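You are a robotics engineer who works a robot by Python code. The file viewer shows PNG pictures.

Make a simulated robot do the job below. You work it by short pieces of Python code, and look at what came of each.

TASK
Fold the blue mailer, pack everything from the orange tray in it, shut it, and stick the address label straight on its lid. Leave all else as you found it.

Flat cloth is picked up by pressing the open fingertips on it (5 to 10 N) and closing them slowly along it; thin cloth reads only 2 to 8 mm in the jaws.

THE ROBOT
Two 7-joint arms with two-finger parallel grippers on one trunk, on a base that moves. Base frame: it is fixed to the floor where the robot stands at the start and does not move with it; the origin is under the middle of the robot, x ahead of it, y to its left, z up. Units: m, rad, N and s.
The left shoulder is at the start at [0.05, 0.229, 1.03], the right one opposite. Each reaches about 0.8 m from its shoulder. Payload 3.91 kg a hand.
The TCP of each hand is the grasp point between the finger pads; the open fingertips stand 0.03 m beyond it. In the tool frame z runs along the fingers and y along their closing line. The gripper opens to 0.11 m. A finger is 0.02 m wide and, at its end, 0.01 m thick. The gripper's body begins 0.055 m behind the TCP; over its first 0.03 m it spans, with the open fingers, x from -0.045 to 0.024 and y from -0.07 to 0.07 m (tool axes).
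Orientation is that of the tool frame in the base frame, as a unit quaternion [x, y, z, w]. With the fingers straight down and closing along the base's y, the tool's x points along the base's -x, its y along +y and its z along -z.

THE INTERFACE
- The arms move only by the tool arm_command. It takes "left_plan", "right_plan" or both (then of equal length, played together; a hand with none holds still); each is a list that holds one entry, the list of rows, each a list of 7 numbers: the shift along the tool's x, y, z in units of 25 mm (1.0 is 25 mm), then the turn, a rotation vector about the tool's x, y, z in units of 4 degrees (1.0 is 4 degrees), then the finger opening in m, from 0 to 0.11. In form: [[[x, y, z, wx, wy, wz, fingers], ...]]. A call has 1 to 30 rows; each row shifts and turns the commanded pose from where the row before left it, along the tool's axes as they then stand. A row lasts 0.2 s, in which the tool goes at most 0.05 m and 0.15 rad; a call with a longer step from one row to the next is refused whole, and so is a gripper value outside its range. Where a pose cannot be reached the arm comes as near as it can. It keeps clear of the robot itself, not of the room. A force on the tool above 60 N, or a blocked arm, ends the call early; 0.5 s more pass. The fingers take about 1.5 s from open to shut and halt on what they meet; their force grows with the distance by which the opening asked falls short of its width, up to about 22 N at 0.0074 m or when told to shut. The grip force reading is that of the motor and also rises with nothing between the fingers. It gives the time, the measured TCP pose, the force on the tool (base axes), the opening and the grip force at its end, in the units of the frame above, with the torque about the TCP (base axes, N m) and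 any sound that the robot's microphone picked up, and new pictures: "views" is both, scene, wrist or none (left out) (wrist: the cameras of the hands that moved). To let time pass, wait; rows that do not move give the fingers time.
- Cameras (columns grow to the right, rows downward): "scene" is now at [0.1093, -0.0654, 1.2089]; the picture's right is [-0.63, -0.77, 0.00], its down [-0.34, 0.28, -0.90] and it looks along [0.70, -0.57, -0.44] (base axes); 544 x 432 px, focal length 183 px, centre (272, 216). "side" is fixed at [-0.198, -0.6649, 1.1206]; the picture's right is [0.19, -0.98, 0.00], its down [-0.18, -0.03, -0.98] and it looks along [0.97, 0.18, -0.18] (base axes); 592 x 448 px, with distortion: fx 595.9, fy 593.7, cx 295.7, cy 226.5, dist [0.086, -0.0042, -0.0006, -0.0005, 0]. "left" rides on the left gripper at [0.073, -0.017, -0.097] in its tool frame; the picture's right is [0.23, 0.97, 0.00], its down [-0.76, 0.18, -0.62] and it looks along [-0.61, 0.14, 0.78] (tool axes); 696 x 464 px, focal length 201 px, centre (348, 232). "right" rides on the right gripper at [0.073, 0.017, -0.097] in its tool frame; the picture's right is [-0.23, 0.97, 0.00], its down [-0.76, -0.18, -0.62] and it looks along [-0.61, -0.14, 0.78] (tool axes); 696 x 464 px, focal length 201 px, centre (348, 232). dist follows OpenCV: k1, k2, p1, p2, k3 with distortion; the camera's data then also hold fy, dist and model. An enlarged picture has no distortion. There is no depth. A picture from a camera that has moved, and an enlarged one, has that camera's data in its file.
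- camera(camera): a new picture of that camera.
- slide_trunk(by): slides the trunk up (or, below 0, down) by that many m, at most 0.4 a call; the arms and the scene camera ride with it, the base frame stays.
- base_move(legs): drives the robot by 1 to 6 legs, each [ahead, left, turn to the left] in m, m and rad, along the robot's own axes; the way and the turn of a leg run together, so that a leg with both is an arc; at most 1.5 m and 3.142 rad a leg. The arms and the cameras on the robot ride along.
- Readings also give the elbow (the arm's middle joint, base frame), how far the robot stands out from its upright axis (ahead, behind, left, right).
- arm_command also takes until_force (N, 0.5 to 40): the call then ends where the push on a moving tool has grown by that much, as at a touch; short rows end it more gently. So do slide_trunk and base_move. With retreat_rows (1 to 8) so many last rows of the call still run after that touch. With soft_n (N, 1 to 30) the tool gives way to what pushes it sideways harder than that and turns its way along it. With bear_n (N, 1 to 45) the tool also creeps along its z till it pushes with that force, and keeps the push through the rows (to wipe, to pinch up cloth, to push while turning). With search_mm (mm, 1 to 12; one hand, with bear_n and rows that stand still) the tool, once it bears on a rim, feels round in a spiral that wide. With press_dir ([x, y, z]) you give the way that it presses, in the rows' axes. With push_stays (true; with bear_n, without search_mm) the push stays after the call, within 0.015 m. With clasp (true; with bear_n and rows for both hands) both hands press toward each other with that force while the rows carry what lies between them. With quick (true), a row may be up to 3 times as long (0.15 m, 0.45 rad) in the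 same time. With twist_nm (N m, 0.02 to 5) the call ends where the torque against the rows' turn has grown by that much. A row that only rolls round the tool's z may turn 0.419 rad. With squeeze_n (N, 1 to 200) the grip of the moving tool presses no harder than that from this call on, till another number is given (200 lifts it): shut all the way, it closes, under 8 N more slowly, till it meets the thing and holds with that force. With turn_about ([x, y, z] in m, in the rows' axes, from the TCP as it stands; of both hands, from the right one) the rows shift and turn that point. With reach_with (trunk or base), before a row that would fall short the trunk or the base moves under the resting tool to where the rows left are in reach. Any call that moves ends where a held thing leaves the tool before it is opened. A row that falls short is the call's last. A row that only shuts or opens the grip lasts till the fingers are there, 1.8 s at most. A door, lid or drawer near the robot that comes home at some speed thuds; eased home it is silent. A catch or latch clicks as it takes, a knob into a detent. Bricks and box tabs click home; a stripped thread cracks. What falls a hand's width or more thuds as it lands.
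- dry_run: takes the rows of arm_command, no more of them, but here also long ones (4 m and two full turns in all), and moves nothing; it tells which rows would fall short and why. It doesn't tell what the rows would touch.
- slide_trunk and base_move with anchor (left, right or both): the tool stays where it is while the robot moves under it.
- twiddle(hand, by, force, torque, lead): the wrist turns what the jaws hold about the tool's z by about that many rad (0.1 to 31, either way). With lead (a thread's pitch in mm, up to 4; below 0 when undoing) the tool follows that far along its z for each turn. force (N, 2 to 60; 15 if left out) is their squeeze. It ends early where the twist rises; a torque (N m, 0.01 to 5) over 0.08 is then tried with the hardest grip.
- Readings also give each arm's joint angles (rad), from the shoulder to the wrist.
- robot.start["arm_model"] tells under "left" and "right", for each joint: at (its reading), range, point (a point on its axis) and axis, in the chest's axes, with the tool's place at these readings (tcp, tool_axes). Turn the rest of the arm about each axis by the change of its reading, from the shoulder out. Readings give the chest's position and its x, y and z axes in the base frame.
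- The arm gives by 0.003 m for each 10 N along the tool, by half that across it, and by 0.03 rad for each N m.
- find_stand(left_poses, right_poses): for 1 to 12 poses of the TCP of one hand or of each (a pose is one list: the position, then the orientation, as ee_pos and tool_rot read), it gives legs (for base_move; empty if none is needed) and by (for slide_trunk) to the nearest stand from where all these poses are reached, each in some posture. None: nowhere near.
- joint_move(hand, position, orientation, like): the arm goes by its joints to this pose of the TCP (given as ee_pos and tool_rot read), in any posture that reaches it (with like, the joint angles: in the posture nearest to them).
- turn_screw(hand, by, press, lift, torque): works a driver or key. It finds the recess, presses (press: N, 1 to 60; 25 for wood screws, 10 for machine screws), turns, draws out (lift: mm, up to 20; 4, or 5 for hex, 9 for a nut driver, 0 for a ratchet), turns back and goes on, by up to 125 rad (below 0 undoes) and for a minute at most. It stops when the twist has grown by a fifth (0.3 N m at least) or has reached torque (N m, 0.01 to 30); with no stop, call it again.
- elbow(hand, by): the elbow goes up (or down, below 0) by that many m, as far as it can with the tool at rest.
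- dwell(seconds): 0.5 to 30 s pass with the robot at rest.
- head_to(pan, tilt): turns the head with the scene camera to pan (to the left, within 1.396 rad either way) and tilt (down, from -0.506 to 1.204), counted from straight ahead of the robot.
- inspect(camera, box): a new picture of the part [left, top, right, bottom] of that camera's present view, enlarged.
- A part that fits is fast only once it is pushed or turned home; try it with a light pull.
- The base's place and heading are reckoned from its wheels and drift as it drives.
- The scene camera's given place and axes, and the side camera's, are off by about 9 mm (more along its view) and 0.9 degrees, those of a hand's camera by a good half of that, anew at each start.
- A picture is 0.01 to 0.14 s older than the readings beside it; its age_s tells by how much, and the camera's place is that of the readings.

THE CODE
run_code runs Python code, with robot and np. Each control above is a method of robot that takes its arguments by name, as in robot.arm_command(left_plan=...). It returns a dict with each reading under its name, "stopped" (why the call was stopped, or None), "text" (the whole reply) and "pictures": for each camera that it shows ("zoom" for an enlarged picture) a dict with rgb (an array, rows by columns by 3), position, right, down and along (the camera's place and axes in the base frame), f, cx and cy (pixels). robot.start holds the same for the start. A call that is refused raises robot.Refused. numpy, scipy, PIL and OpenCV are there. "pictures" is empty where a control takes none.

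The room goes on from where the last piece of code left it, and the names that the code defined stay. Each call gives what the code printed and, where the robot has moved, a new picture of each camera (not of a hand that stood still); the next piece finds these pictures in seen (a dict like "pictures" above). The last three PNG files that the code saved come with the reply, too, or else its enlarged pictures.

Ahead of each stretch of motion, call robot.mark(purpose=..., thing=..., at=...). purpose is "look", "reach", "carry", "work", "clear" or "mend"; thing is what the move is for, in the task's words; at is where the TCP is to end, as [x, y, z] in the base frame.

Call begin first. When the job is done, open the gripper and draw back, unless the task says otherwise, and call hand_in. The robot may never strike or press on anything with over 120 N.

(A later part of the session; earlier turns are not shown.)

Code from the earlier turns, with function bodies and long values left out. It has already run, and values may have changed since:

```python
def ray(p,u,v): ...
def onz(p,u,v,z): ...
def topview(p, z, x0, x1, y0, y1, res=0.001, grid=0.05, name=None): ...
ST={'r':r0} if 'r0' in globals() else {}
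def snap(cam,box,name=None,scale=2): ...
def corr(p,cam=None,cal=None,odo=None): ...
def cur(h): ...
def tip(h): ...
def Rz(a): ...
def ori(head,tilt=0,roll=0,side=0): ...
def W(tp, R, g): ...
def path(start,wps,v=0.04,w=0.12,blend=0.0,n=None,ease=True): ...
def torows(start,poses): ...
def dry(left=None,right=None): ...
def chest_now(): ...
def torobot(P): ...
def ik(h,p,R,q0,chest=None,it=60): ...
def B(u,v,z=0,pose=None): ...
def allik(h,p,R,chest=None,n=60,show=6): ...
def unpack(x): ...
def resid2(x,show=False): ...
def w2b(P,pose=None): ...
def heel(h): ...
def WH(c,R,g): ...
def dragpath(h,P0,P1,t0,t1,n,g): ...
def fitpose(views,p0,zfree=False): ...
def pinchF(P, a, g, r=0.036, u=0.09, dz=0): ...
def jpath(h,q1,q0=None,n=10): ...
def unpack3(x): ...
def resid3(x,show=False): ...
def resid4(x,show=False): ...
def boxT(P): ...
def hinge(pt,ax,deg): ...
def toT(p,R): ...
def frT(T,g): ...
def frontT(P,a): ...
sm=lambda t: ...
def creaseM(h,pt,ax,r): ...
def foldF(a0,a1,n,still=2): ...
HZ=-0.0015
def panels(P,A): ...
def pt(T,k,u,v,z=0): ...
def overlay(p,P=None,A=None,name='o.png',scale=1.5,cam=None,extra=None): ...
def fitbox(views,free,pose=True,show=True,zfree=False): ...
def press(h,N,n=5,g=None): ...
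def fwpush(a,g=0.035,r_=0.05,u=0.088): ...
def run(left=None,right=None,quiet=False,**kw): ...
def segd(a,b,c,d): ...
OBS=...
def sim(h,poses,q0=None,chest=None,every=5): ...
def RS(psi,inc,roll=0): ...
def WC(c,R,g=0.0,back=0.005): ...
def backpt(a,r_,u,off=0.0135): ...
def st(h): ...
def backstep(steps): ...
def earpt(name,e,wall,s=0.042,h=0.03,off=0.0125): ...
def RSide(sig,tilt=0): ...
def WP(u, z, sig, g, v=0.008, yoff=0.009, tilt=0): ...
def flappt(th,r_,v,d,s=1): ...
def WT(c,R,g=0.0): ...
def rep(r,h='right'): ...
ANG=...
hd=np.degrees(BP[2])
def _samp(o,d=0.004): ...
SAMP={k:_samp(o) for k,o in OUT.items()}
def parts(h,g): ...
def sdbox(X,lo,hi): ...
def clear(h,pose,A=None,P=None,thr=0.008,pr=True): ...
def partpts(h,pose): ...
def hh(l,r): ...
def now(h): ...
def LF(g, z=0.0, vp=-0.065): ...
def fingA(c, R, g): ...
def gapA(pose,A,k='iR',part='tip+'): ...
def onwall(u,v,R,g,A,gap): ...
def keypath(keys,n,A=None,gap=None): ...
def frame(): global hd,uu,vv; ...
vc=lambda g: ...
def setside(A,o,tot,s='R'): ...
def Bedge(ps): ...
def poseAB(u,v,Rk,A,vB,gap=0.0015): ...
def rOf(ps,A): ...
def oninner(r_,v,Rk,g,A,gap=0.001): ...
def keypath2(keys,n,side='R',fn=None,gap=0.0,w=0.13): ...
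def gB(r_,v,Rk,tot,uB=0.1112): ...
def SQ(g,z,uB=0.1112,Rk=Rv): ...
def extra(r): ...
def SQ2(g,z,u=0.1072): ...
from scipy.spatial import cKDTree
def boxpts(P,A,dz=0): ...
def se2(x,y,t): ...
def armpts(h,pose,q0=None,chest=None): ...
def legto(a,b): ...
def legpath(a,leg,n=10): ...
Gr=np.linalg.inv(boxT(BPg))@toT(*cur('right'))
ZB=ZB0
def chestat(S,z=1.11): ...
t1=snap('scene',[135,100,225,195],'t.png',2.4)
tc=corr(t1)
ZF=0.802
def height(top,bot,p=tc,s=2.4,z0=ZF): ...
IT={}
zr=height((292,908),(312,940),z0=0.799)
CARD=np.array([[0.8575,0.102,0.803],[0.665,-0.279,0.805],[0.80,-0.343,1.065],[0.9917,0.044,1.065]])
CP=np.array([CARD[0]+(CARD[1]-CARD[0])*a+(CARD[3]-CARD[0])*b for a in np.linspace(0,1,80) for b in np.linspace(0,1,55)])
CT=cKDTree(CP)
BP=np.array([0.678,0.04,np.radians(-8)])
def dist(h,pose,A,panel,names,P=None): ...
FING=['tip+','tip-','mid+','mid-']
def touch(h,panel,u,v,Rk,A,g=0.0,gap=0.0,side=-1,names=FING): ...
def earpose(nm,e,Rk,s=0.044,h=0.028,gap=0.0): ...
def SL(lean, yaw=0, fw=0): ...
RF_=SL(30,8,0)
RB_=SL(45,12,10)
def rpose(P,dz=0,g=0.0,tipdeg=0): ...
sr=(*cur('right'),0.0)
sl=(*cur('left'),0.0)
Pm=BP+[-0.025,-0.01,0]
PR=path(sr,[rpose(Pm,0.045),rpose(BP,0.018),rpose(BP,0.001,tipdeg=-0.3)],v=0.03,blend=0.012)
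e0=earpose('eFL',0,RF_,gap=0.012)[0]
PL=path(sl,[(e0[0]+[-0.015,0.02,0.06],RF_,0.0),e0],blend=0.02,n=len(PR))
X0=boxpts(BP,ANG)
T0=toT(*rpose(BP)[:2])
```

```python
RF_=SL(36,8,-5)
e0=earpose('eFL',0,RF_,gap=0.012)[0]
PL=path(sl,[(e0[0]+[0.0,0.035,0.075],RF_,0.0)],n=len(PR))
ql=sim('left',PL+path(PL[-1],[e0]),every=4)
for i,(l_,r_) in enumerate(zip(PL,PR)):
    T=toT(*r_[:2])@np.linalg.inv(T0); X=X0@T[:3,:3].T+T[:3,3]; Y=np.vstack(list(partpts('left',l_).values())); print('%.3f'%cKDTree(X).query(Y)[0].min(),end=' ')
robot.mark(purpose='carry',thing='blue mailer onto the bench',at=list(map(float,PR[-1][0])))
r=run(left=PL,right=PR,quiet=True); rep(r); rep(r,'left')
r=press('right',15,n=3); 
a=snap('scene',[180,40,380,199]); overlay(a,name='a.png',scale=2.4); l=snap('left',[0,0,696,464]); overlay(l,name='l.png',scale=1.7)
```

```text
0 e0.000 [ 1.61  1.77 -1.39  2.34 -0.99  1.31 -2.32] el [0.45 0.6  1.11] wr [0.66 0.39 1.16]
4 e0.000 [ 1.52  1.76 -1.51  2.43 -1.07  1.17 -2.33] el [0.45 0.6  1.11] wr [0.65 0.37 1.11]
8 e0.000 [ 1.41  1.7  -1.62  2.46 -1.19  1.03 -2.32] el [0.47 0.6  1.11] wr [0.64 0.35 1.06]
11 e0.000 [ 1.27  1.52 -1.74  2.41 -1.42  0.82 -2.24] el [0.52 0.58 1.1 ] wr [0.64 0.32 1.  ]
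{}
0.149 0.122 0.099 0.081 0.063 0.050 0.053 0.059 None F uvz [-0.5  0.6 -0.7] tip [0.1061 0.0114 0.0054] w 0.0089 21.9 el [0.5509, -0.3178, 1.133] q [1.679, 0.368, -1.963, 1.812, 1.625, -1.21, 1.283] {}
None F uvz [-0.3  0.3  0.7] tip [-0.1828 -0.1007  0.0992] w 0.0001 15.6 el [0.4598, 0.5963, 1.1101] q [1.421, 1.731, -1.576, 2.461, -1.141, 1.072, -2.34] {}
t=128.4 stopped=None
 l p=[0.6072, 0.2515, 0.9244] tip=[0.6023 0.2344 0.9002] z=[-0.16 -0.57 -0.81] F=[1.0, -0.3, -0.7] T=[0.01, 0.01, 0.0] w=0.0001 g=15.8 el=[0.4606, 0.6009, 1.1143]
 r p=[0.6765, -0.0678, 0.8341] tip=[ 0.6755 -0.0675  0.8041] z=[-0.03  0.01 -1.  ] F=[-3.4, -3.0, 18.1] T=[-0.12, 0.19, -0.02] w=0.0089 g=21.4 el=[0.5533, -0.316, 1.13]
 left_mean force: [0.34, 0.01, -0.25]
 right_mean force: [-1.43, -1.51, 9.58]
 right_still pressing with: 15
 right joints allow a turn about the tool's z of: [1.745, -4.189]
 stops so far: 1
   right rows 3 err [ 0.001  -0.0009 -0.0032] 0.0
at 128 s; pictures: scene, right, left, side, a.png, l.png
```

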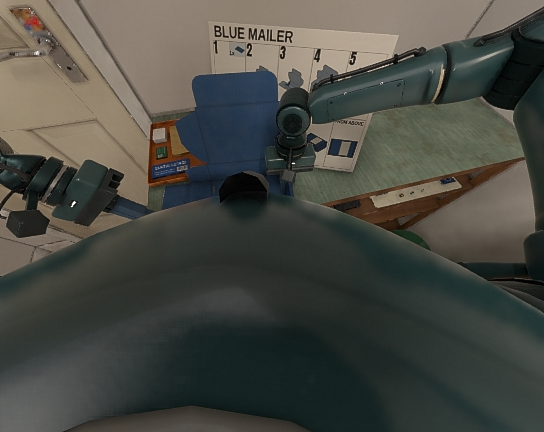

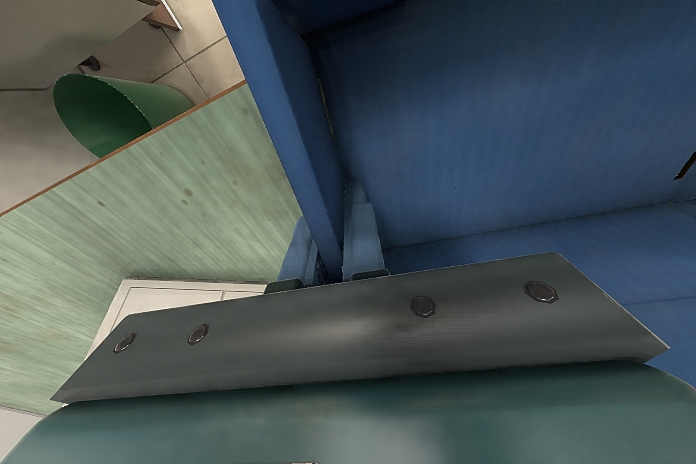

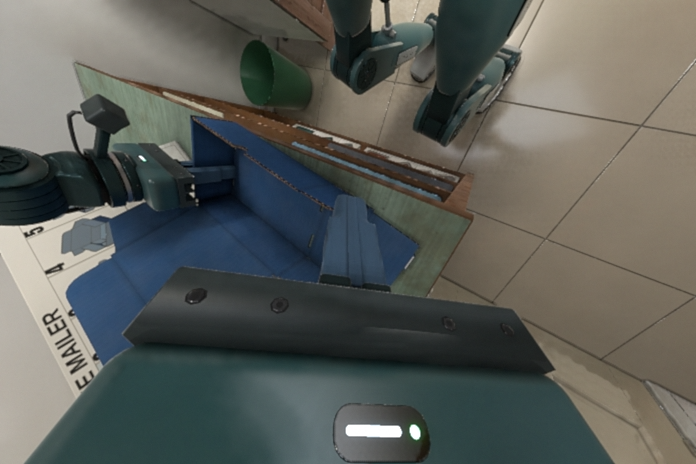

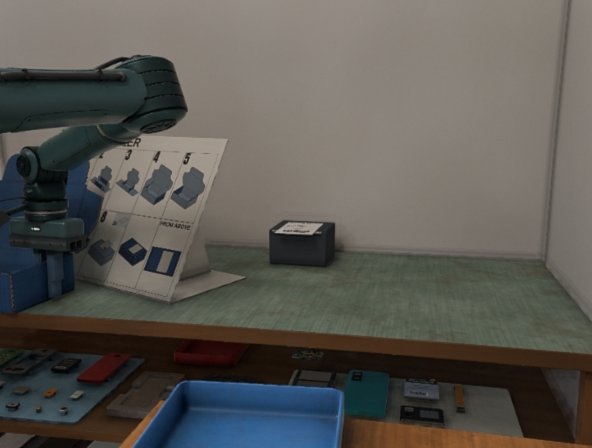

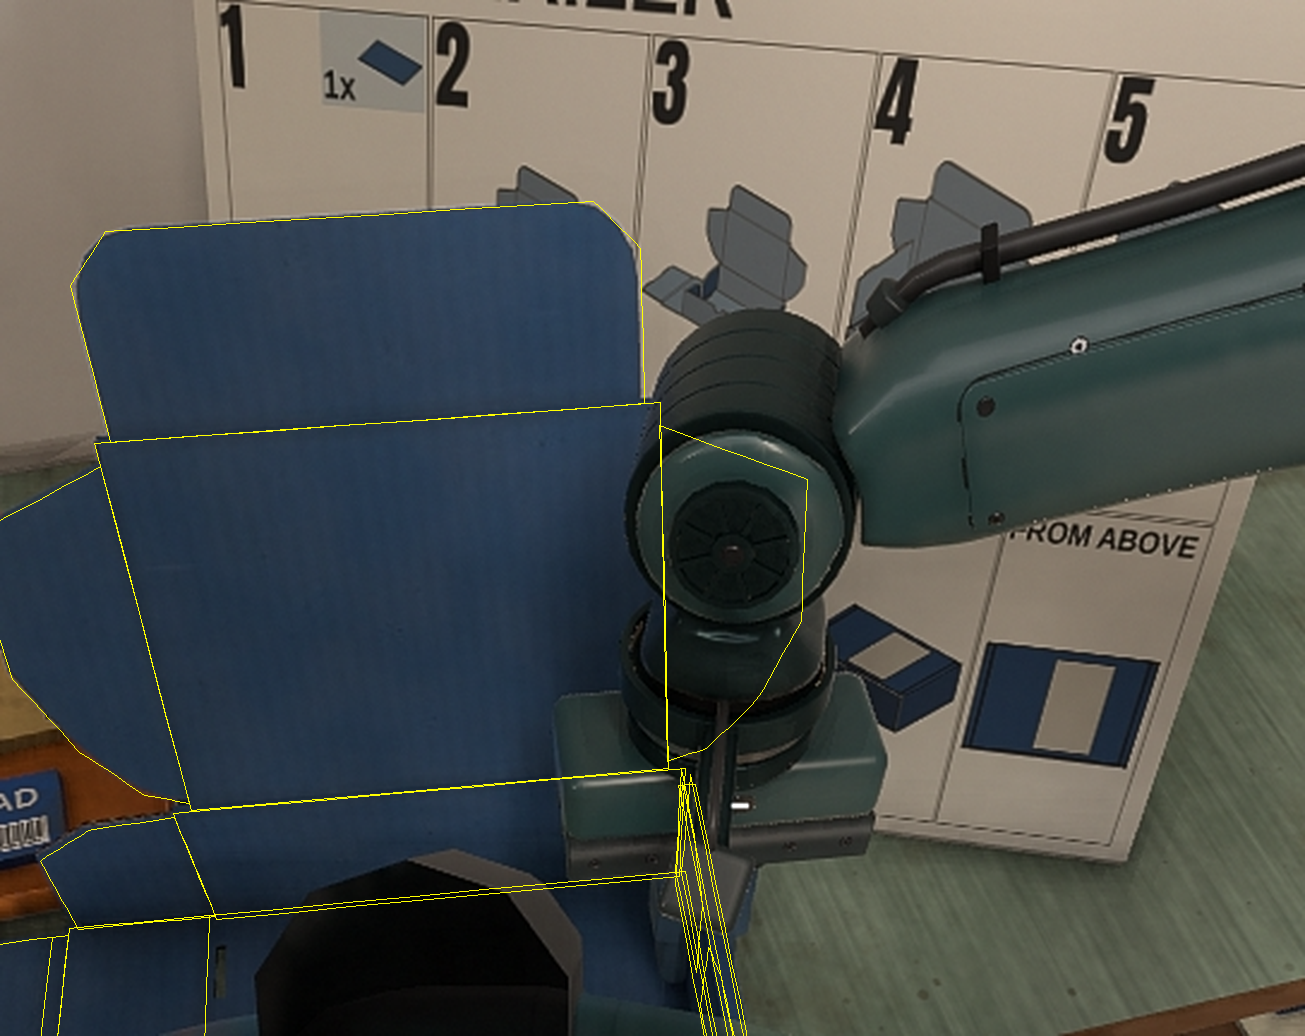

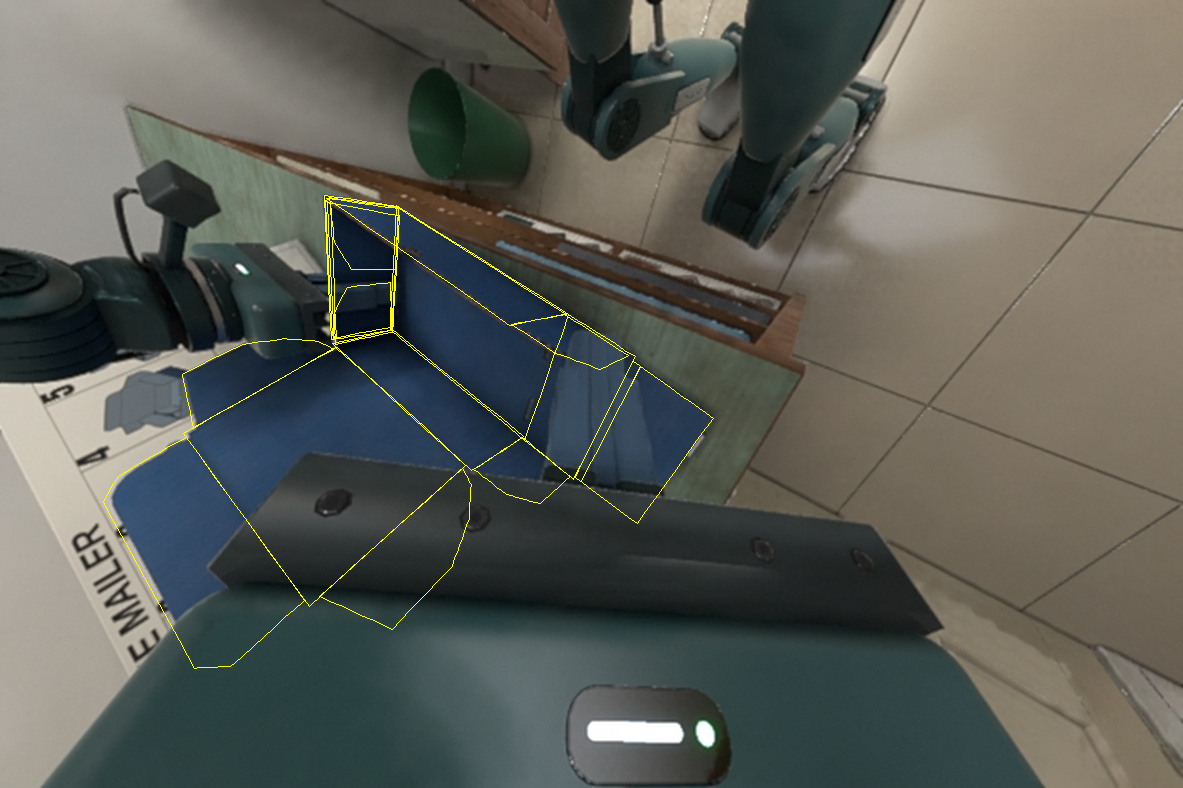

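```python
wl=[earpose('eFL',0,RF_,gap=0.010)[0]]+[earpose('eFL',e,RF_)[0] for e in(10,30,50,70,90,110,130,150,163)]
n1=len(path(st('left'),wl,v=0.022)); P1=path(st('left'),wl,v=0.022,blend=0.004)
wl2=[W(B(-0.10,-0.022,0.026),RF_,0),W(B(-0.185,0.035,0.034),SL(42,10,5),0),W(B(-0.188,0.088,0.034),RB_,0),earpose('eBL',0,RB_,s=0.043,h=0.036,gap=0.007)[0]]
wl2+=[earpose('eBL',e,RB_,h=h)[0] for e,h in((10,.034),(30,.031),(50,.028),(70,.028),(90,.028),(110,.028),(130,.028),(150,.028),(163,.028))]
P2=path(P1[-1],wl2,v=0.024,blend=0.005)
print(len(P1),len(P2))
def push_angle(ps,nm,A,lo=0):
    A=dict(A)
    for e in np.arange(lo,180,2.0):
        A[nm]=e
        if dist('left',ps,A,nm,FING)>-0.0005: return e
A=dict(ANG)
for i,ps in enumerate(P1): print(i,w2b(ps[0]+0.03*ps[1][:,2]).round(3),{k:v for k,v in clear('left',ps,A,pr=False).items() if 'eFL' not in k or i<6})
A['eFL']=88
for i,ps in enumerate(P2):
    lowz=min(X[:,2].min() for X in partpts('left',ps).values())
    print(i,w2b(ps[0]+0.03*ps[1][:,2]).round(3),'low %.3f'%lowz,clear('left',ps,A,pr=False))
q=sim('left',P1+P2,every=6)
```

```text
12 17
0 [-0.178 -0.101  0.089] {}
1 [-0.169 -0.099  0.07 ] {}
2 [-0.16  -0.097  0.052] {}
3 [-0.152 -0.095  0.033] {}
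4 [-0.148 -0.085  0.022] {'tip+/eFL': 3.0, 'mid+/eFL': 3.3, 'tip-/eFL': 1.6, 'mid-/eFL': 2.6}
5 [-0.149 -0.064  0.022] {'tip+/eFL': -6.4, 'mid+/eFL': 2.2, 'tip-/eFL': -6.4, 'mid-/eFL': 2.7}
6 [-0.143 -0.045  0.022] {}
7 [-0.128 -0.03   0.022] {}
8 [-0.109 -0.023  0.022] {}
9 [-0.089 -0.024  0.022] {}
10 [-0.072 -0.035  0.022] {}
11 [-0.065 -0.043  0.022] {}
0 [-0.075 -0.037  0.023] low 0.818 {'tip+/eFL': 4.1, 'mid+/eFL': -9.4, 'mid-/eFL': 5.0}
1 [-0.095 -0.025  0.026] low 0.820 {'tip+/eFL': -6.4, 'mid+/eFL': 3.6, 'tip-/eFL': -5.4, 'mid-/eFL': -2.1}
2 [-0.115 -0.012  0.027] low 0.821 {'tip+/eFL': 5.6, 'tip-/eFL': -2.6}
3 [-0.135  0.001  0.029] low 0.823 {}
4 [-0.155  0.015  0.031] low 0.825 {}
5 [-0.174  0.028  0.033] low 0.827 {}
6 [-0.186  0.047  0.034] low 0.828 {}
7 [-0.187  0.071  0.034] low 0.828 {}
8 [-0.18   0.089  0.033] low 0.827 {}
9 [-0.157  0.094  0.03 ] low 0.824 {'tip+/eBL': 7.9}
10 [-0.147  0.085  0.029] low 0.822 {'tip+/eBL': -3.4, 'mid+/eBL': 2.8, 'tip-/eBL': -1.6, 'mid-/eBL': 4.4}
11 [-0.147  0.062  0.027] low 0.820 {'tip+/eBL': -1.2, 'mid+/eBL': 6.8, 'tip-/eBL': -3.0, 'mid-/eBL': 6.8}
12 [-0.137  0.041  0.025] low 0.819 {}
13 [-0.118  0.028  0.026] low 0.820 {}
14 [-0.094  0.026  0.026] low 0.820 {}
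15 [-0.073  0.035  0.026] low 0.820 {}
16 [-0.065  0.044  0.025] low 0.819 {}
0 e0.000 [ 1.4   1.71 -1.6   2.46 -1.17  1.04 -2.33] el [0.47 0.6  1.11] wr [0.64 0.36 1.07]
6 e0.000 [ 1.27  1.4  -1.67  2.24 -1.32  0.87 -2.29] el [0.55 0.57 1.09] wr [0.69 0.31 1.  ]
12 e0.000 [ 1.28  1.17 -1.64  2.24 -1.49  0.84 -1.99] el [0.61 0.53 1.07] wr [0.69 0.24 1.  ]
18 e0.000 [ 1.19  1.43 -1.54  2.   -1.09  0.78 -2.57] el [0.55 0.57 1.09] wr [0.75 0.37 1.  ]
24 e0.000 [ 1.14  1.37 -1.56  2.1  -1.29  0.59 -2.33] el [0.56 0.56 1.08] wr [0.72 0.33 0.98]
28 e0.000 [ 1.18  1.16 -1.58  2.12 -1.63  0.57 -1.91] el [0.61 0.53 1.05] wr [0.71 0.26 0.98]
{}
at 128 s; pictures: none, as the robot has not moved
```

```python
robot.mark(purpose='work',thing='blue mailer: front left ear in',at=list(map(float,P1[-1][0])))
r=run(left=P1,quiet=True); rep(r,'left')
l1=snap('left',[0,0,696,464]); overlay(l1,A={**ANG,'eFL':163},name='l1.png',scale=1.5)
if not r['stopped'] and np.linalg.norm(r['left_force'])<6:
    robot.mark(purpose='work',thing='blue mailer: back left ear in',at=list(map(float,P2[-1][0])))
    r=run(left=P2,quiet=True); rep(r,'left'); rep(r)
    ANG.update(eFL=88,eBL=163)
    l2=snap('left',[0,0,696,464]); overlay(l2,name='l2.png',scale=1.5)
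```

```text
None F uvz [-0.2  0.8  0.2] tip [-0.0649 -0.0412  0.0233] w 0.0001 16.5 el [0.6183, 0.5211, 1.0774] q [1.351, 1.141, -1.735, 2.25, -1.51, 0.801, -1.936] {}
None F uvz [ 0.1 -0.2 -0.9] tip [-0.0654  0.0428  0.0247] w 0.0001 15.6 el [0.6154, 0.5254, 1.0714] q [1.353, 1.154, -1.773, 2.122, -1.585, 0.513, -1.906] {}
None F uvz [ 0.9  0.1 14. ] tip [0.1053 0.0141 0.0032] w 0.0089 22.1 el [0.5524, -0.3146, 1.1304] q [1.676, 0.368, -1.958, 1.808, 1.621, -1.21, 1.281] {}
at 135 s; pictures: scene, left, side, l1.png, l2.png
```

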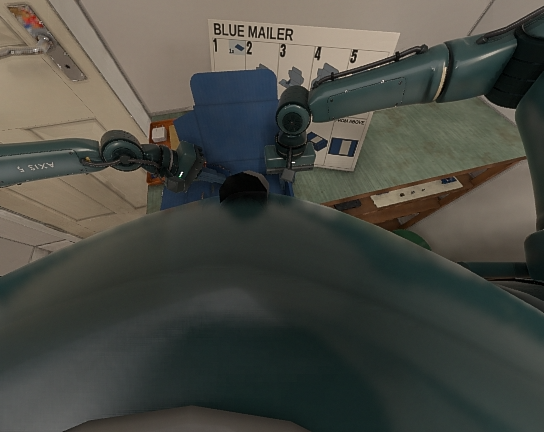

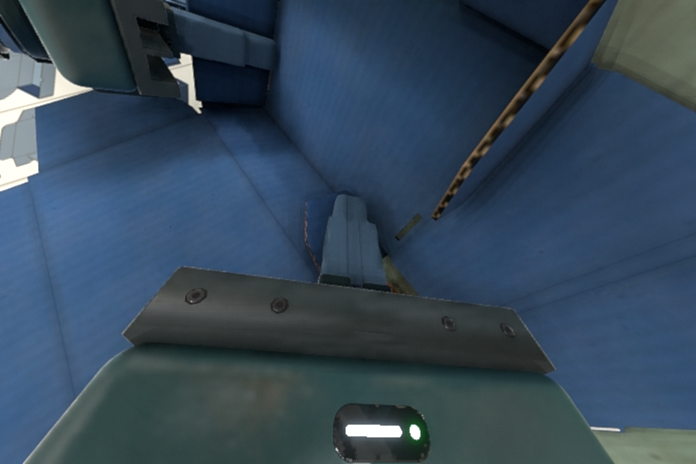

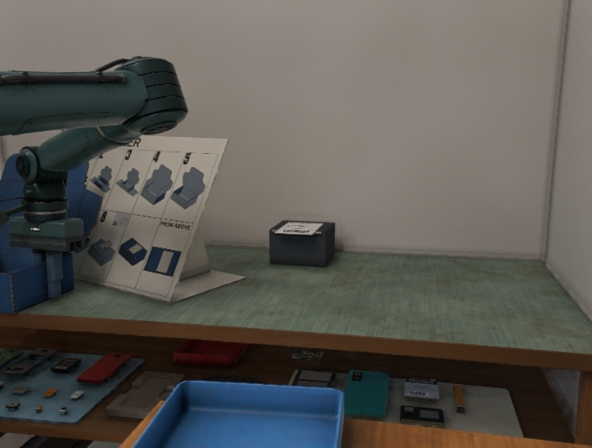

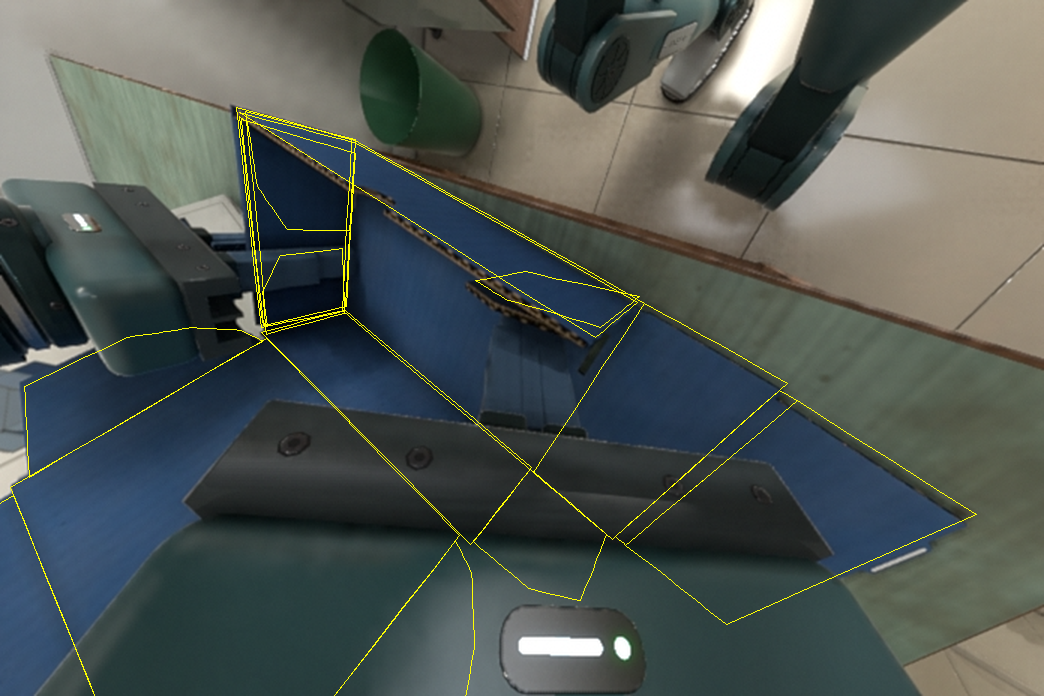

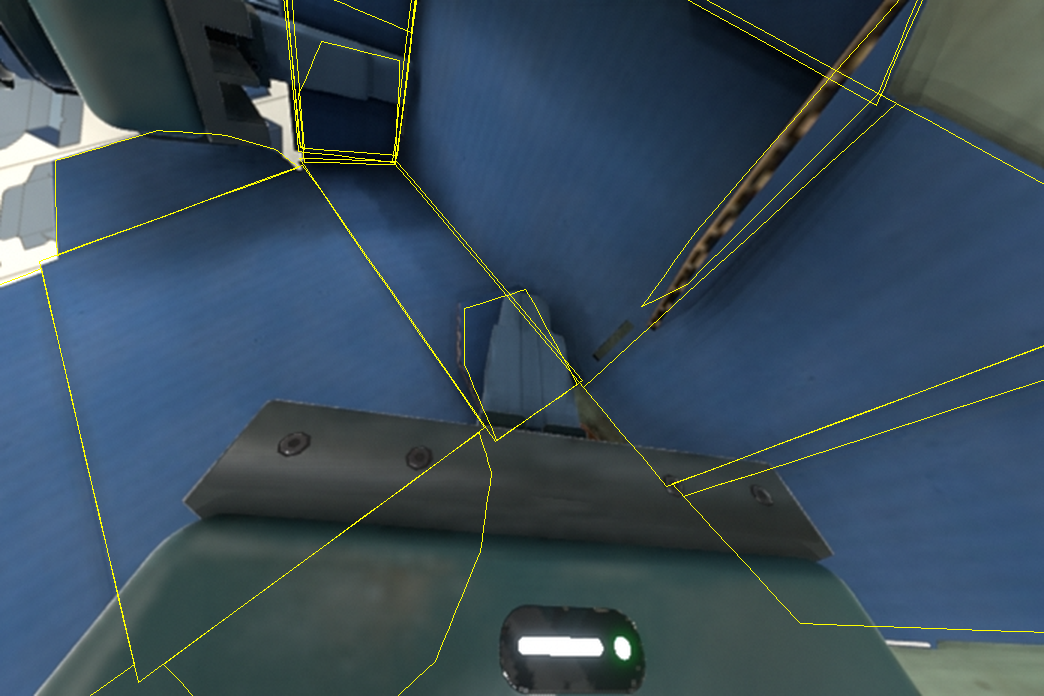

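```python
ANG.update(eFL=82,eBL=82)
def touchA(h,panel,u,v,Rk,A,g,sA,gap=0.0):
    T=panels(BP,A)[panel]; n=-T[:3,2]; c=(T@[u,v,HZ,1])[:3]; d=0.035; nm=['tip'+'+-'[sA<0],'mid'+'+-'[sA<0]]
    if g==0: nm=FING
    mk=lambda d:(c+n*d-Rk@[0,sA*(g/2+0.0055),0.025],Rk,g)
    for _ in range(7): d-=dist(h,mk(d),A,panel,nm)-gap
    return mk(d)
def Lflap(o,tot,r_,lean,g,v=0.0,yaw=0):
    A=setside(ANG,o,tot,'L')
    if o>30: A.update(eFL=90,eBL=90)
    return touchA('left','iL',-0.1785-r_,v,SL(lean,yaw),A,g,-1),A
def gBL(tot,r_,lean,uB=-0.1112):
    g=0.04
    for _ in range(4):
        ps,A=Lflap(90,tot,r_,lean,g); g+=w2b(ps[0]+0.03*ps[1][:,2]+ps[1][:,1]*g/2)[0]-uB
    return (90,tot,r_,lean,g)
KF=[(24,30,0.040,48,0),(40,52,0.036,47,0),(58,75,0.033,45,0),(76,98,0.032,42,0),(89,120,0.032,34,0),(90,136,0.032,25,0.012),(90,149,0.032,20,0.03),(90,163,0.032,19,0.044),(90,185,0.032,19,0.046),gBL(206,0.033,18),gBL(228,0.040,11),gBL(243,0.048,5),gBL(250,0.055,2)]
FL=[]
for k in KF:
    ps,A=Lflap(*k); FL.append(ps); Rk=ps[1]
    print(np.round(k,3),'A',w2b(ps[0]+0.03*Rk[:,2]-Rk[:,1]*ps[2]/2).round(3),'B',w2b(ps[0]+0.03*Rk[:,2]+Rk[:,1]*ps[2]/2).round(3),clear('left',ps,A,pr=False,thr=0.005),hh(ps,now('right'))[0])
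```

```text
[24.   30.    0.04 48.    0.  ] A [-0.215  0.     0.025] B [-0.215  0.     0.025] {'mid-/iL': 0.0} 0.267
[40.    52.     0.036 47.     0.   ] A [-0.19  0.    0.06] B [-0.19  0.    0.06] {'tip-/iL': 0.0, 'mid-/iL': 0.3} 0.237
[58.    75.     0.033 45.     0.   ] A [-0.161 -0.     0.08 ] B [-0.161 -0.     0.08 ] {'tip-/iL': 0.0} 0.208
[76.    98.     0.032 42.     0.   ] A [-0.129 -0.     0.092] B [-0.129 -0.     0.092] {'tip-/iL': 0.0} 0.175
[ 89.    120.      0.032  34.      0.   ] A [-0.099  0.     0.092] B [-0.099  0.     0.092] {'tip+/iL': 4.0, 'tip-/iL': 0.0} 0.145
[ 90.    136.      0.032  25.      0.012] A [-0.09   0.     0.087] B [-0.101  0.     0.082] {'tip-/iL': 0.0} 0.134
[ 90.    149.      0.032  20.      0.03 ] A [-0.083  0.     0.082] B [-0.112  0.     0.072] {'tip-/iL': 0.0} 0.127
[ 90.    163.      0.032  19.      0.044] A [-0.078  0.     0.073] B [-0.119 -0.     0.059] {'tip-/iL': 0.0} 0.122
[ 90.    185.      0.032  19.      0.046] A [-0.073 -0.     0.061] B [-0.117  0.     0.046] {'tip-/iL': 0.0} 0.118
[ 90.    206.      0.033  18.      0.041] A [-0.072  0.     0.048] B [-0.111  0.     0.036] {'tip+/eFL': 3.7, 'tip+/eBL': 3.7, 'tip+/oL': 1.0, 'tip-/iL': 0.0} 0.119
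[ 90.    228.      0.04   11.      0.039] A [-0.073  0.     0.031] B [-0.111 -0.     0.024] {'tip+/eFL': 3.8, 'tip+/eBL': 3.8, 'tip+/oL': 0.9, 'tip-/iL': 0.0} 0.111
[ 90.    243.      0.048   5.      0.033] A [-0.078  0.     0.017] B [-0.111  0.     0.014] {'tip+/eFL': 3.7, 'tip+/eBL': 3.7, 'tip+/oL': 0.8, 'mid+/oL': 3.4, 'mid+/sL': 4.8, 'tip-/iL': 0.0} 0.104
[ 90.    250.      0.055   2.      0.03 ] A [-0.081  0.     0.007] B [-0.111  0.     0.006] {'tip+/eFL': 3.7, 'mid+/eFL': 4.7, 'tip+/eBL': 3.7, 'mid+/eBL': 4.7, 'tip+/oL': 0.8, 'mid+/oL': 1.8, 'mid+/sL': 2.6, 'tip-/iL': 0.0} 0.101
at 135 s; pictures: none, as the robot has not moved
```

```python
KF=[(24,30,0.040,48,0),(40,52,0.036,47,0),(58,75,0.033,45,0),(76,98,0.032,42,0),(89,120,0.032,34,0),(90,135,0.032,25,0.016),(90,147,0.032,20,0.038),(90,163,0.032,19,0.055),(90,185,0.032,19,0.052),gBL(206,0.033,18),gBL(228,0.040,11),gBL(243,0.048,5),gBL(250,0.055,2)]
FL=[Lflap(*k)[0] for k in KF]
S48=SL(48)
wl=[W(B(-0.10,0.027,0.028),RB_,0),W(B(-0.18,0.008,0.042),SL(47,5,4),0),W(B(-0.255,0,0.046),S48,0),W(B(-0.272,0,0.028),S48,0),W(B(-0.266,0,0.009),S48,0),W(B(-0.24,0,0.009),S48,0)]+FL[:5]
PL=path(st('left'),wl,v=0.024,blend=0.005); n=len(PL)
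us=[w2b(p[0]+0.03*p[1][:,2]) for p in PL]
i_und=[i for i,x in enumerate(us) if x[0]>-0.235 and i>10][0]; print(n,i_und)
tips=np.interp(np.arange(n),[0,3,5,7,8,i_und,i_und+1,i_und+2,i_und+3,n],[0,0,1.6,4.2,4.6,4.6,3.6,1.2,0,0])
sr=st('right'); Tr=toT(*sr[:2]); Tb=boxT(BP)
def tipR(d): 
    T=Tb@hinge([0.1105,0,-0.003],[0,1,0],d)@np.linalg.inv(Tb)@Tr; T[2,3]+=0.003*min(d/3,1); return frT(T,0.0)
PR=[tipR(d) for d in tips]
print((Tb@hinge([0.1105,0,-0.003],[0,1,0],4.6)@[-0.239,0,-0.003,1])[2]-ZB)
for i in range(n): print(i,us[i].round(3),round(tips[i],1))
q=sim('left',PL,every=6)
```

```text
20 12
0.025029524052936236
0 [-0.075  0.039  0.026] 0.0
1 [-0.097  0.029  0.028] 0.0
2 [-0.119  0.023  0.031] 0.0
3 [-0.141  0.017  0.035] 0.0
4 [-0.164  0.012  0.039] 0.8
5 [-0.187  0.007  0.042] 1.6
6 [-0.21   0.005  0.044] 2.9
7 [-0.233  0.002  0.045] 4.2
8 [-0.256  0.     0.044] 4.6
9 [-0.271  0.     0.027] 4.6
10 [-0.262 -0.     0.009] 4.6
11 [-0.239  0.     0.01 ] 4.6
12 [-0.219  0.     0.023] 4.6
13 [-0.204  0.     0.04 ] 3.6
14 [-0.19   0.     0.059] 1.2
15 [-0.172 -0.     0.073] 0.0
16 [-0.152 -0.     0.083] 0.0
17 [-0.131 -0.     0.091] 0.0
18 [-0.11  -0.     0.092] 0.0
19 [-0.099  0.     0.092] 0.0
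0 e0.000 [ 1.34  1.2  -1.77  2.15 -1.57  0.51 -1.94] el [0.61 0.53 1.07] wr [0.71 0.27 0.98]
6 e0.000 [ 1.18  1.57 -1.58  2.04 -0.88  0.84 -2.93] el [0.51 0.59 1.1 ] wr [0.73 0.41 0.99]
7 e0.003 [ 2.1   1.63 -2.45  1.99 -0.87  0.96 -3.  ] el [0.49 0.59 1.09] wr [0.73 0.43 1.  ]
8 e0.014 [ 2.3   1.71 -2.57  1.94 -0.91  1.08 -3.  ] el [0.48 0.59 1.08] wr [0.73 0.45 1.  ]
9 e0.034 [ 2.34  1.72 -2.57  1.9  -0.92  1.1  -3.  ] el [0.47 0.59 1.08] wr [0.73 0.47 0.98]
10 e0.050 [ 2.2   1.64 -2.57  1.9  -0.85  0.98 -3.  ] el [0.49 0.59 1.09] wr [0.73 0.46 0.97]
12 e0.000 [-0.23  1.02  0.16  1.97 -1.32  1.37 -2.79] el [0.46 0.55 0.95] wr [0.73 0.42 0.97]
18 e0.000 [ 0.43  0.99 -0.37  2.23 -1.56  1.44 -2.14] el [0.56 0.52 0.96] wr [0.71 0.28 1.07]
19 e0.000 [ 0.52  0.95 -0.45  2.24 -1.61  1.49 -2.07] el [0.58 0.5  0.95] wr [0.71 0.26 1.08]
{}
at 135 s; pictures: none, as the robot has not moved
```

```python
def SL(lean,yaw=0,fw=0,hz=0): return ori(hd+hz,fw,-yaw,side=-lean)
def Lflap(o,tot,r_,lean,g,hz=0,v=0.0):
    A=setside(ANG,o,tot,'L')
    if o>30: A.update(eFL=90,eBL=90)
    return touchA('left','iL',-0.1785-r_,v,SL(lean,0,0,hz),A,g,-1),A
KF=[(24,30,0.040,46,0,18),(40,52,0.036,45,0,14),(58,75,0.033,43,0,9),(76,98,0.032,40,0,4),(89,120,0.032,33,0,0),(90,135,0.032,25,0.016),(90,147,0.032,20,0.038),(90,163,0.032,19,0.055),(90,185,0.032,19,0.052),gBL(206,0.033,18),gBL(228,0.040,11),gBL(243,0.048,5),gBL(250,0.055,2)]
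FL=[Lflap(*k)[0] for k in KF]
S48=SL(45,0,0,22)
wl=[W(B(-0.10,0.027,0.028),RB_,0),W(B(-0.18,0.008,0.042),SL(45,5,4,12),0),W(B(-0.255,0,0.046),S48,0),W(B(-0.274,0,0.028),S48,0),W(B(-0.268,0,0.009),S48,0),W(B(-0.24,0,0.009),S48,0)]+FL[:5]
PL=path(st('left'),wl,v=0.024,blend=0.005); n=len(PL)
us=[w2b(p[0]+0.03*p[1][:,2]) for p in PL]
i_und=[i for i,x in enumerate(us) if x[0]>-0.235 and i>10][0]; print(n,i_und)
tips=np.interp(np.arange(n),[0,3,5,7,8,i_und,i_und+1,i_und+2,i_und+3,n],[0,0,1.6,4.4,5.0,5.0,3.9,1.3,0,0])
PR=[tipR(d) for d in tips]
for i in range(6,14):
    X=np.array([(Tb@hinge([0.1105,0,-0.003],[0,1,0],tips[i])@np.linalg.inv(Tb)@[*x,1])[:3] for x in (panels(BP,ANG)['iL']@SAMP['iL'].T).T[:,:3]])
    Y=(X-PL[i][0])@PL[i][1]; d=min(sdbox(Y,*b).min() for b in parts('left',0).values())
    print(i,us[i].round(3),round(tips[i],1),'flap %.4f'%d,'low %.4f'%min(X[:,2].min() for X in partpts('left',PL[i]).values()))
q=sim('left',PL,every=3); r=dry(left=PL,right=PR)
```

```text
20 12
6 [-0.211  0.005  0.044] 3.0 flap 0.0199 low 0.8377
7 [-0.235  0.002  0.045] 4.4 flap 0.0118 low 0.8390
8 [-0.257  0.     0.044] 5.0 flap 0.0215 low 0.8378
9 [-0.273 -0.     0.027] 5.0 flap 0.0248 low 0.8214
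10 [-0.264  0.     0.009] 5.0 flap 0.0194 low 0.8032
11 [-0.24 -0.    0.01] 5.0 flap 0.0020 low 0.8038
12 [-0.219 -0.     0.021] 5.0 flap -0.0051 low 0.8151
13 [-0.205 -0.     0.04 ] 3.9 flap 0.0113 low 0.8339
0 e0.000 [ 1.34  1.2  -1.77  2.15 -1.57  0.51 -1.94] el [0.61 0.53 1.07] wr [0.71 0.27 0.98]
3 e0.000 [ 1.31  1.45 -1.73  2.22 -1.36  0.55 -2.23] el [0.54 0.57 1.09] wr [0.69 0.33 0.99]
6 e0.000 [ 1.29  1.68 -1.71  2.21 -1.13  0.62 -2.53] el [0.48 0.6  1.11] wr [0.68 0.4  1.  ]
9 e0.000 [ 1.34  1.78 -1.82  2.1  -0.95  0.68 -2.83] el [0.45 0.6  1.11] wr [0.68 0.46 0.98]
12 e0.000 [ 1.35  1.67 -1.85  2.16 -1.05  0.59 -2.7 ] el [0.48 0.6  1.1 ] wr [0.68 0.41 0.98]
15 e0.000 [ 1.42  1.58 -1.71  2.24 -1.17  0.77 -2.45] el [0.51 0.59 1.1 ] wr [0.69 0.36 1.03]
18 e0.000 [ 1.5   1.3  -1.63  2.25 -1.33  0.95 -2.16] el [0.59 0.55 1.1 ] wr [0.71 0.28 1.07]
19 e0.000 [ 1.52  1.23 -1.62  2.24 -1.37  0.99 -2.1 ] el [0.6  0.54 1.1 ] wr [0.71 0.26 1.08]
{}
every row is in reach
at 135 s; pictures: scene, side
```

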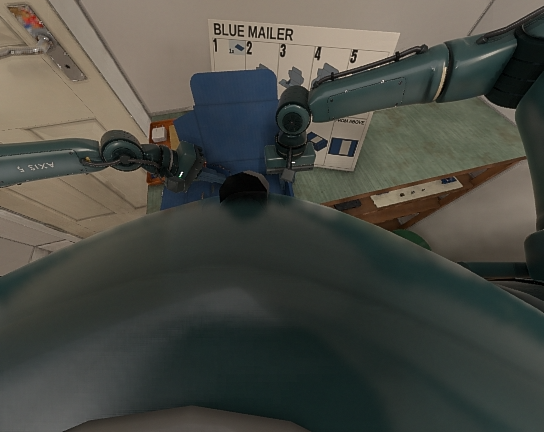

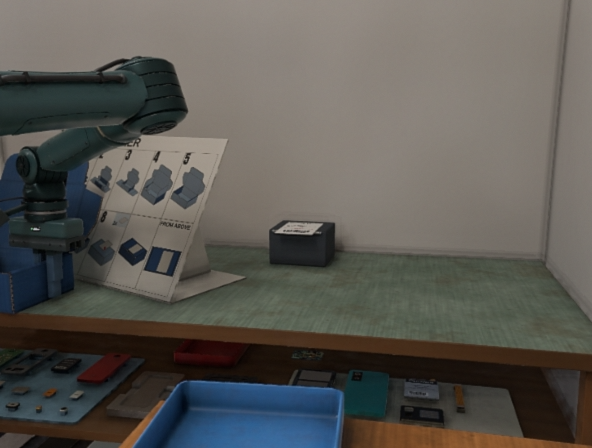

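```python
robot.mark(purpose='reach',thing='blue mailer: under the left side flap',at=list(map(float,PL[10][0])))
r=run(left=PL[:11],right=PR[:11],quiet=True); rep(r,'left'); rep(r)
l=snap('left',[100,0,696,397]); 
_boxT=boxT
def withtip(d,fn):
    global boxT
    boxT=lambda P:_boxT(P)@hinge([0.1105,0,-0.003],[0,1,0],d)
    try: return fn()
    finally: boxT=_boxT
withtip(5.0,lambda:overlay(l,name='l.png',scale=1.8))
```

```text
None F uvz [ 0.3 -1.1  0.1] tip [-0.2636  0.0014  0.0087] w 0.0001 15.9 el [0.4618, 0.5997, 1.1149] q [1.257, 1.733, -1.798, 2.086, -0.942, 0.602, -2.845] {}
None F uvz [-0.5  0.9  5.4] tip [0.1055 0.0127 0.004 ] w 0.0089 22.0 el [0.5423, -0.3354, 1.1246] q [1.655, 0.433, -1.939, 1.834, 1.621, -1.155, 1.241] {}
at 138 s; pictures: scene, right, left, side, l.png
```

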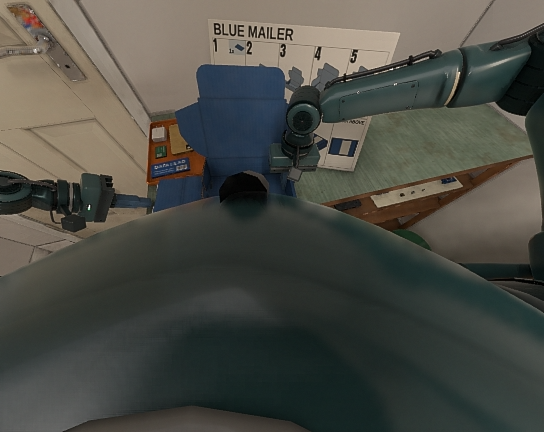

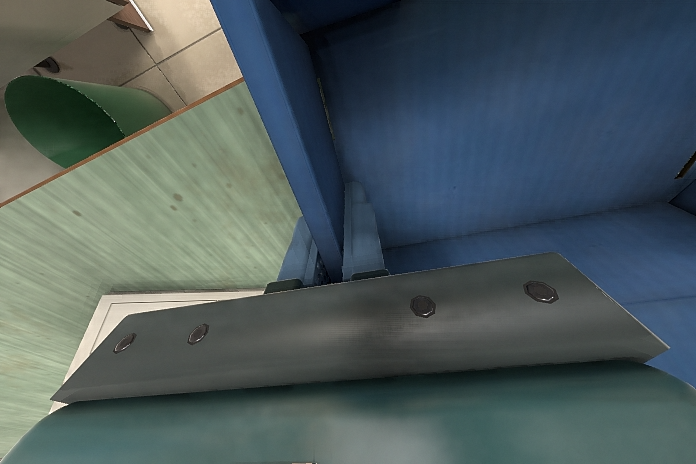

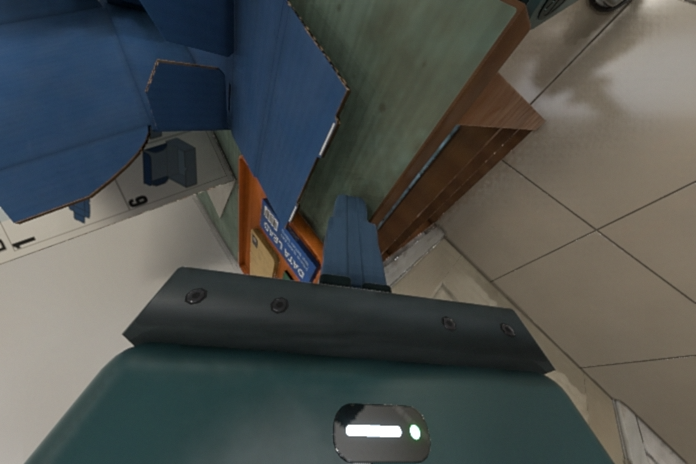

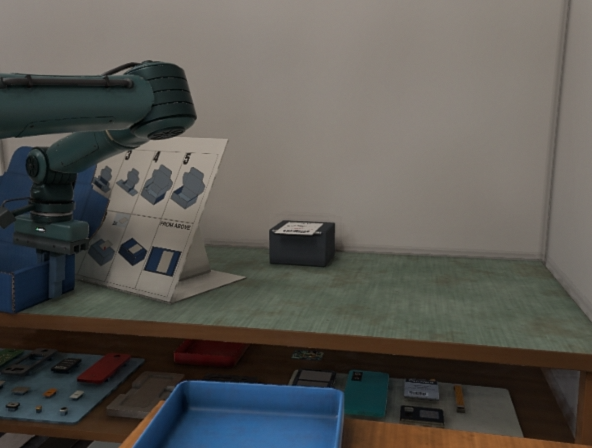

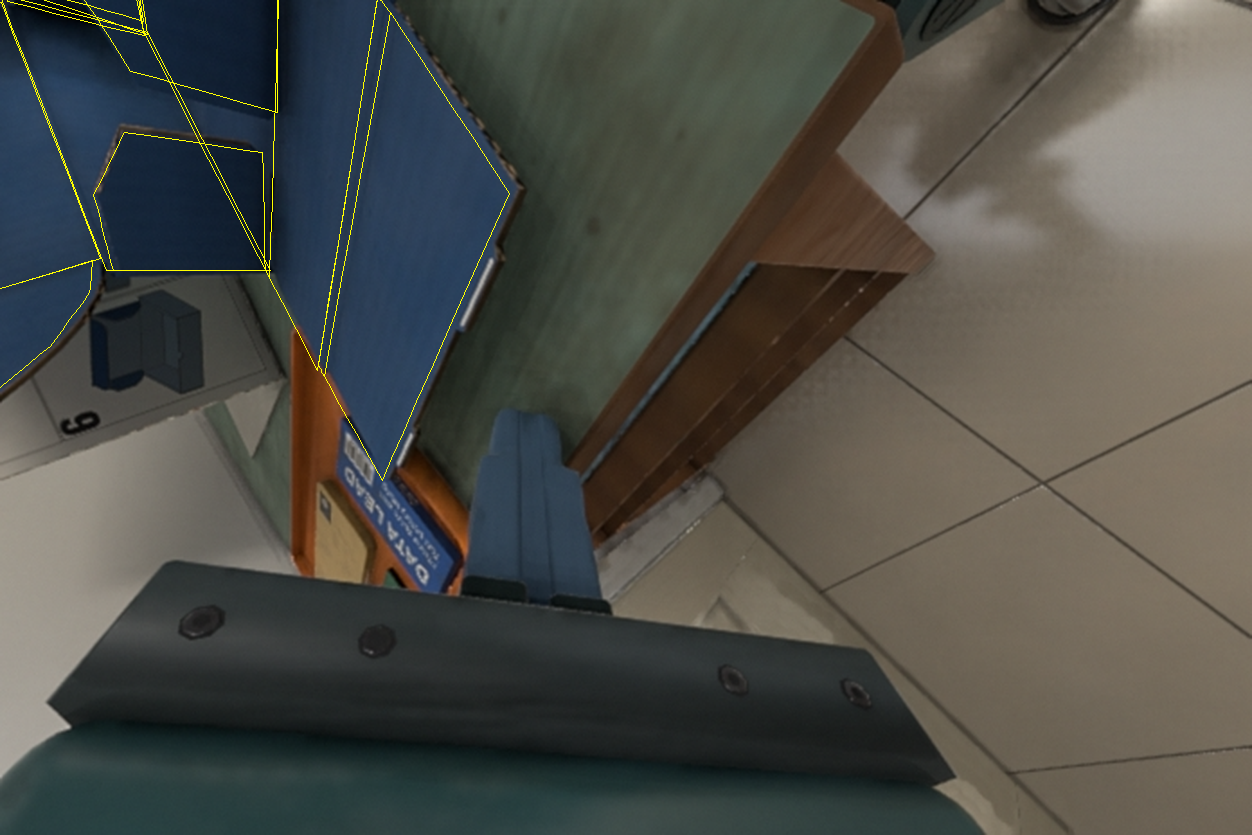

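```python
robot.mark(purpose='work',thing='blue mailer: left outer wall up',at=list(map(float,PL[-1][0])))
P_l=path(st('left'),[W(B(-0.24,0,0.009),S48,0)]+FL[:5],v=0.019,blend=0.004); n=len(P_l)
print([w2b(p[0]+0.03*p[1][:,2]).round(3).tolist() for p in P_l[:6]])
tips=np.interp(np.arange(n),[0,2,3,4,5,n],[5,5,4,1.5,0,0])
r=run(left=P_l,right=[tipR(d) for d in tips],quiet=True); rep(r,'left'); rep(r)
ANG.update(setside(ANG,89,120,'L')); ANG.update(eFL=90,eBL=90)
l=snap('left',[0,0,696,464]); overlay(l,name='l.png',scale=1.7); a=snap('scene',[150,90,310,217]); overlay(a,name='a.png',scale=2.2)
```

```text
[[-0.255, 0.0, 0.009], [-0.237, -0.0, 0.011], [-0.22, -0.0, 0.02], [-0.209, -0.0, 0.034], [-0.199, -0.0, 0.049], [-0.187, -0.0, 0.062]]
None F uvz [-3.7 -0.2 -0.4] tip [-0.0999  0.0004  0.0926] w 0.0001 15.7 el [0.6047, 0.5383, 1.1012] q [1.492, 1.23, -1.602, 2.234, -1.379, 0.995, -2.101] {}
None F uvz [ 6.4 -1.2 12.4] tip [0.1076 0.0136 0.0041] w 0.0089 22.1 el [0.5519, -0.3173, 1.129] q [1.667, 0.368, -1.96, 1.806, 1.609, -1.213, 1.283] {}
at 140 s; pictures: scene, right, left, side, l.png, a.png
```

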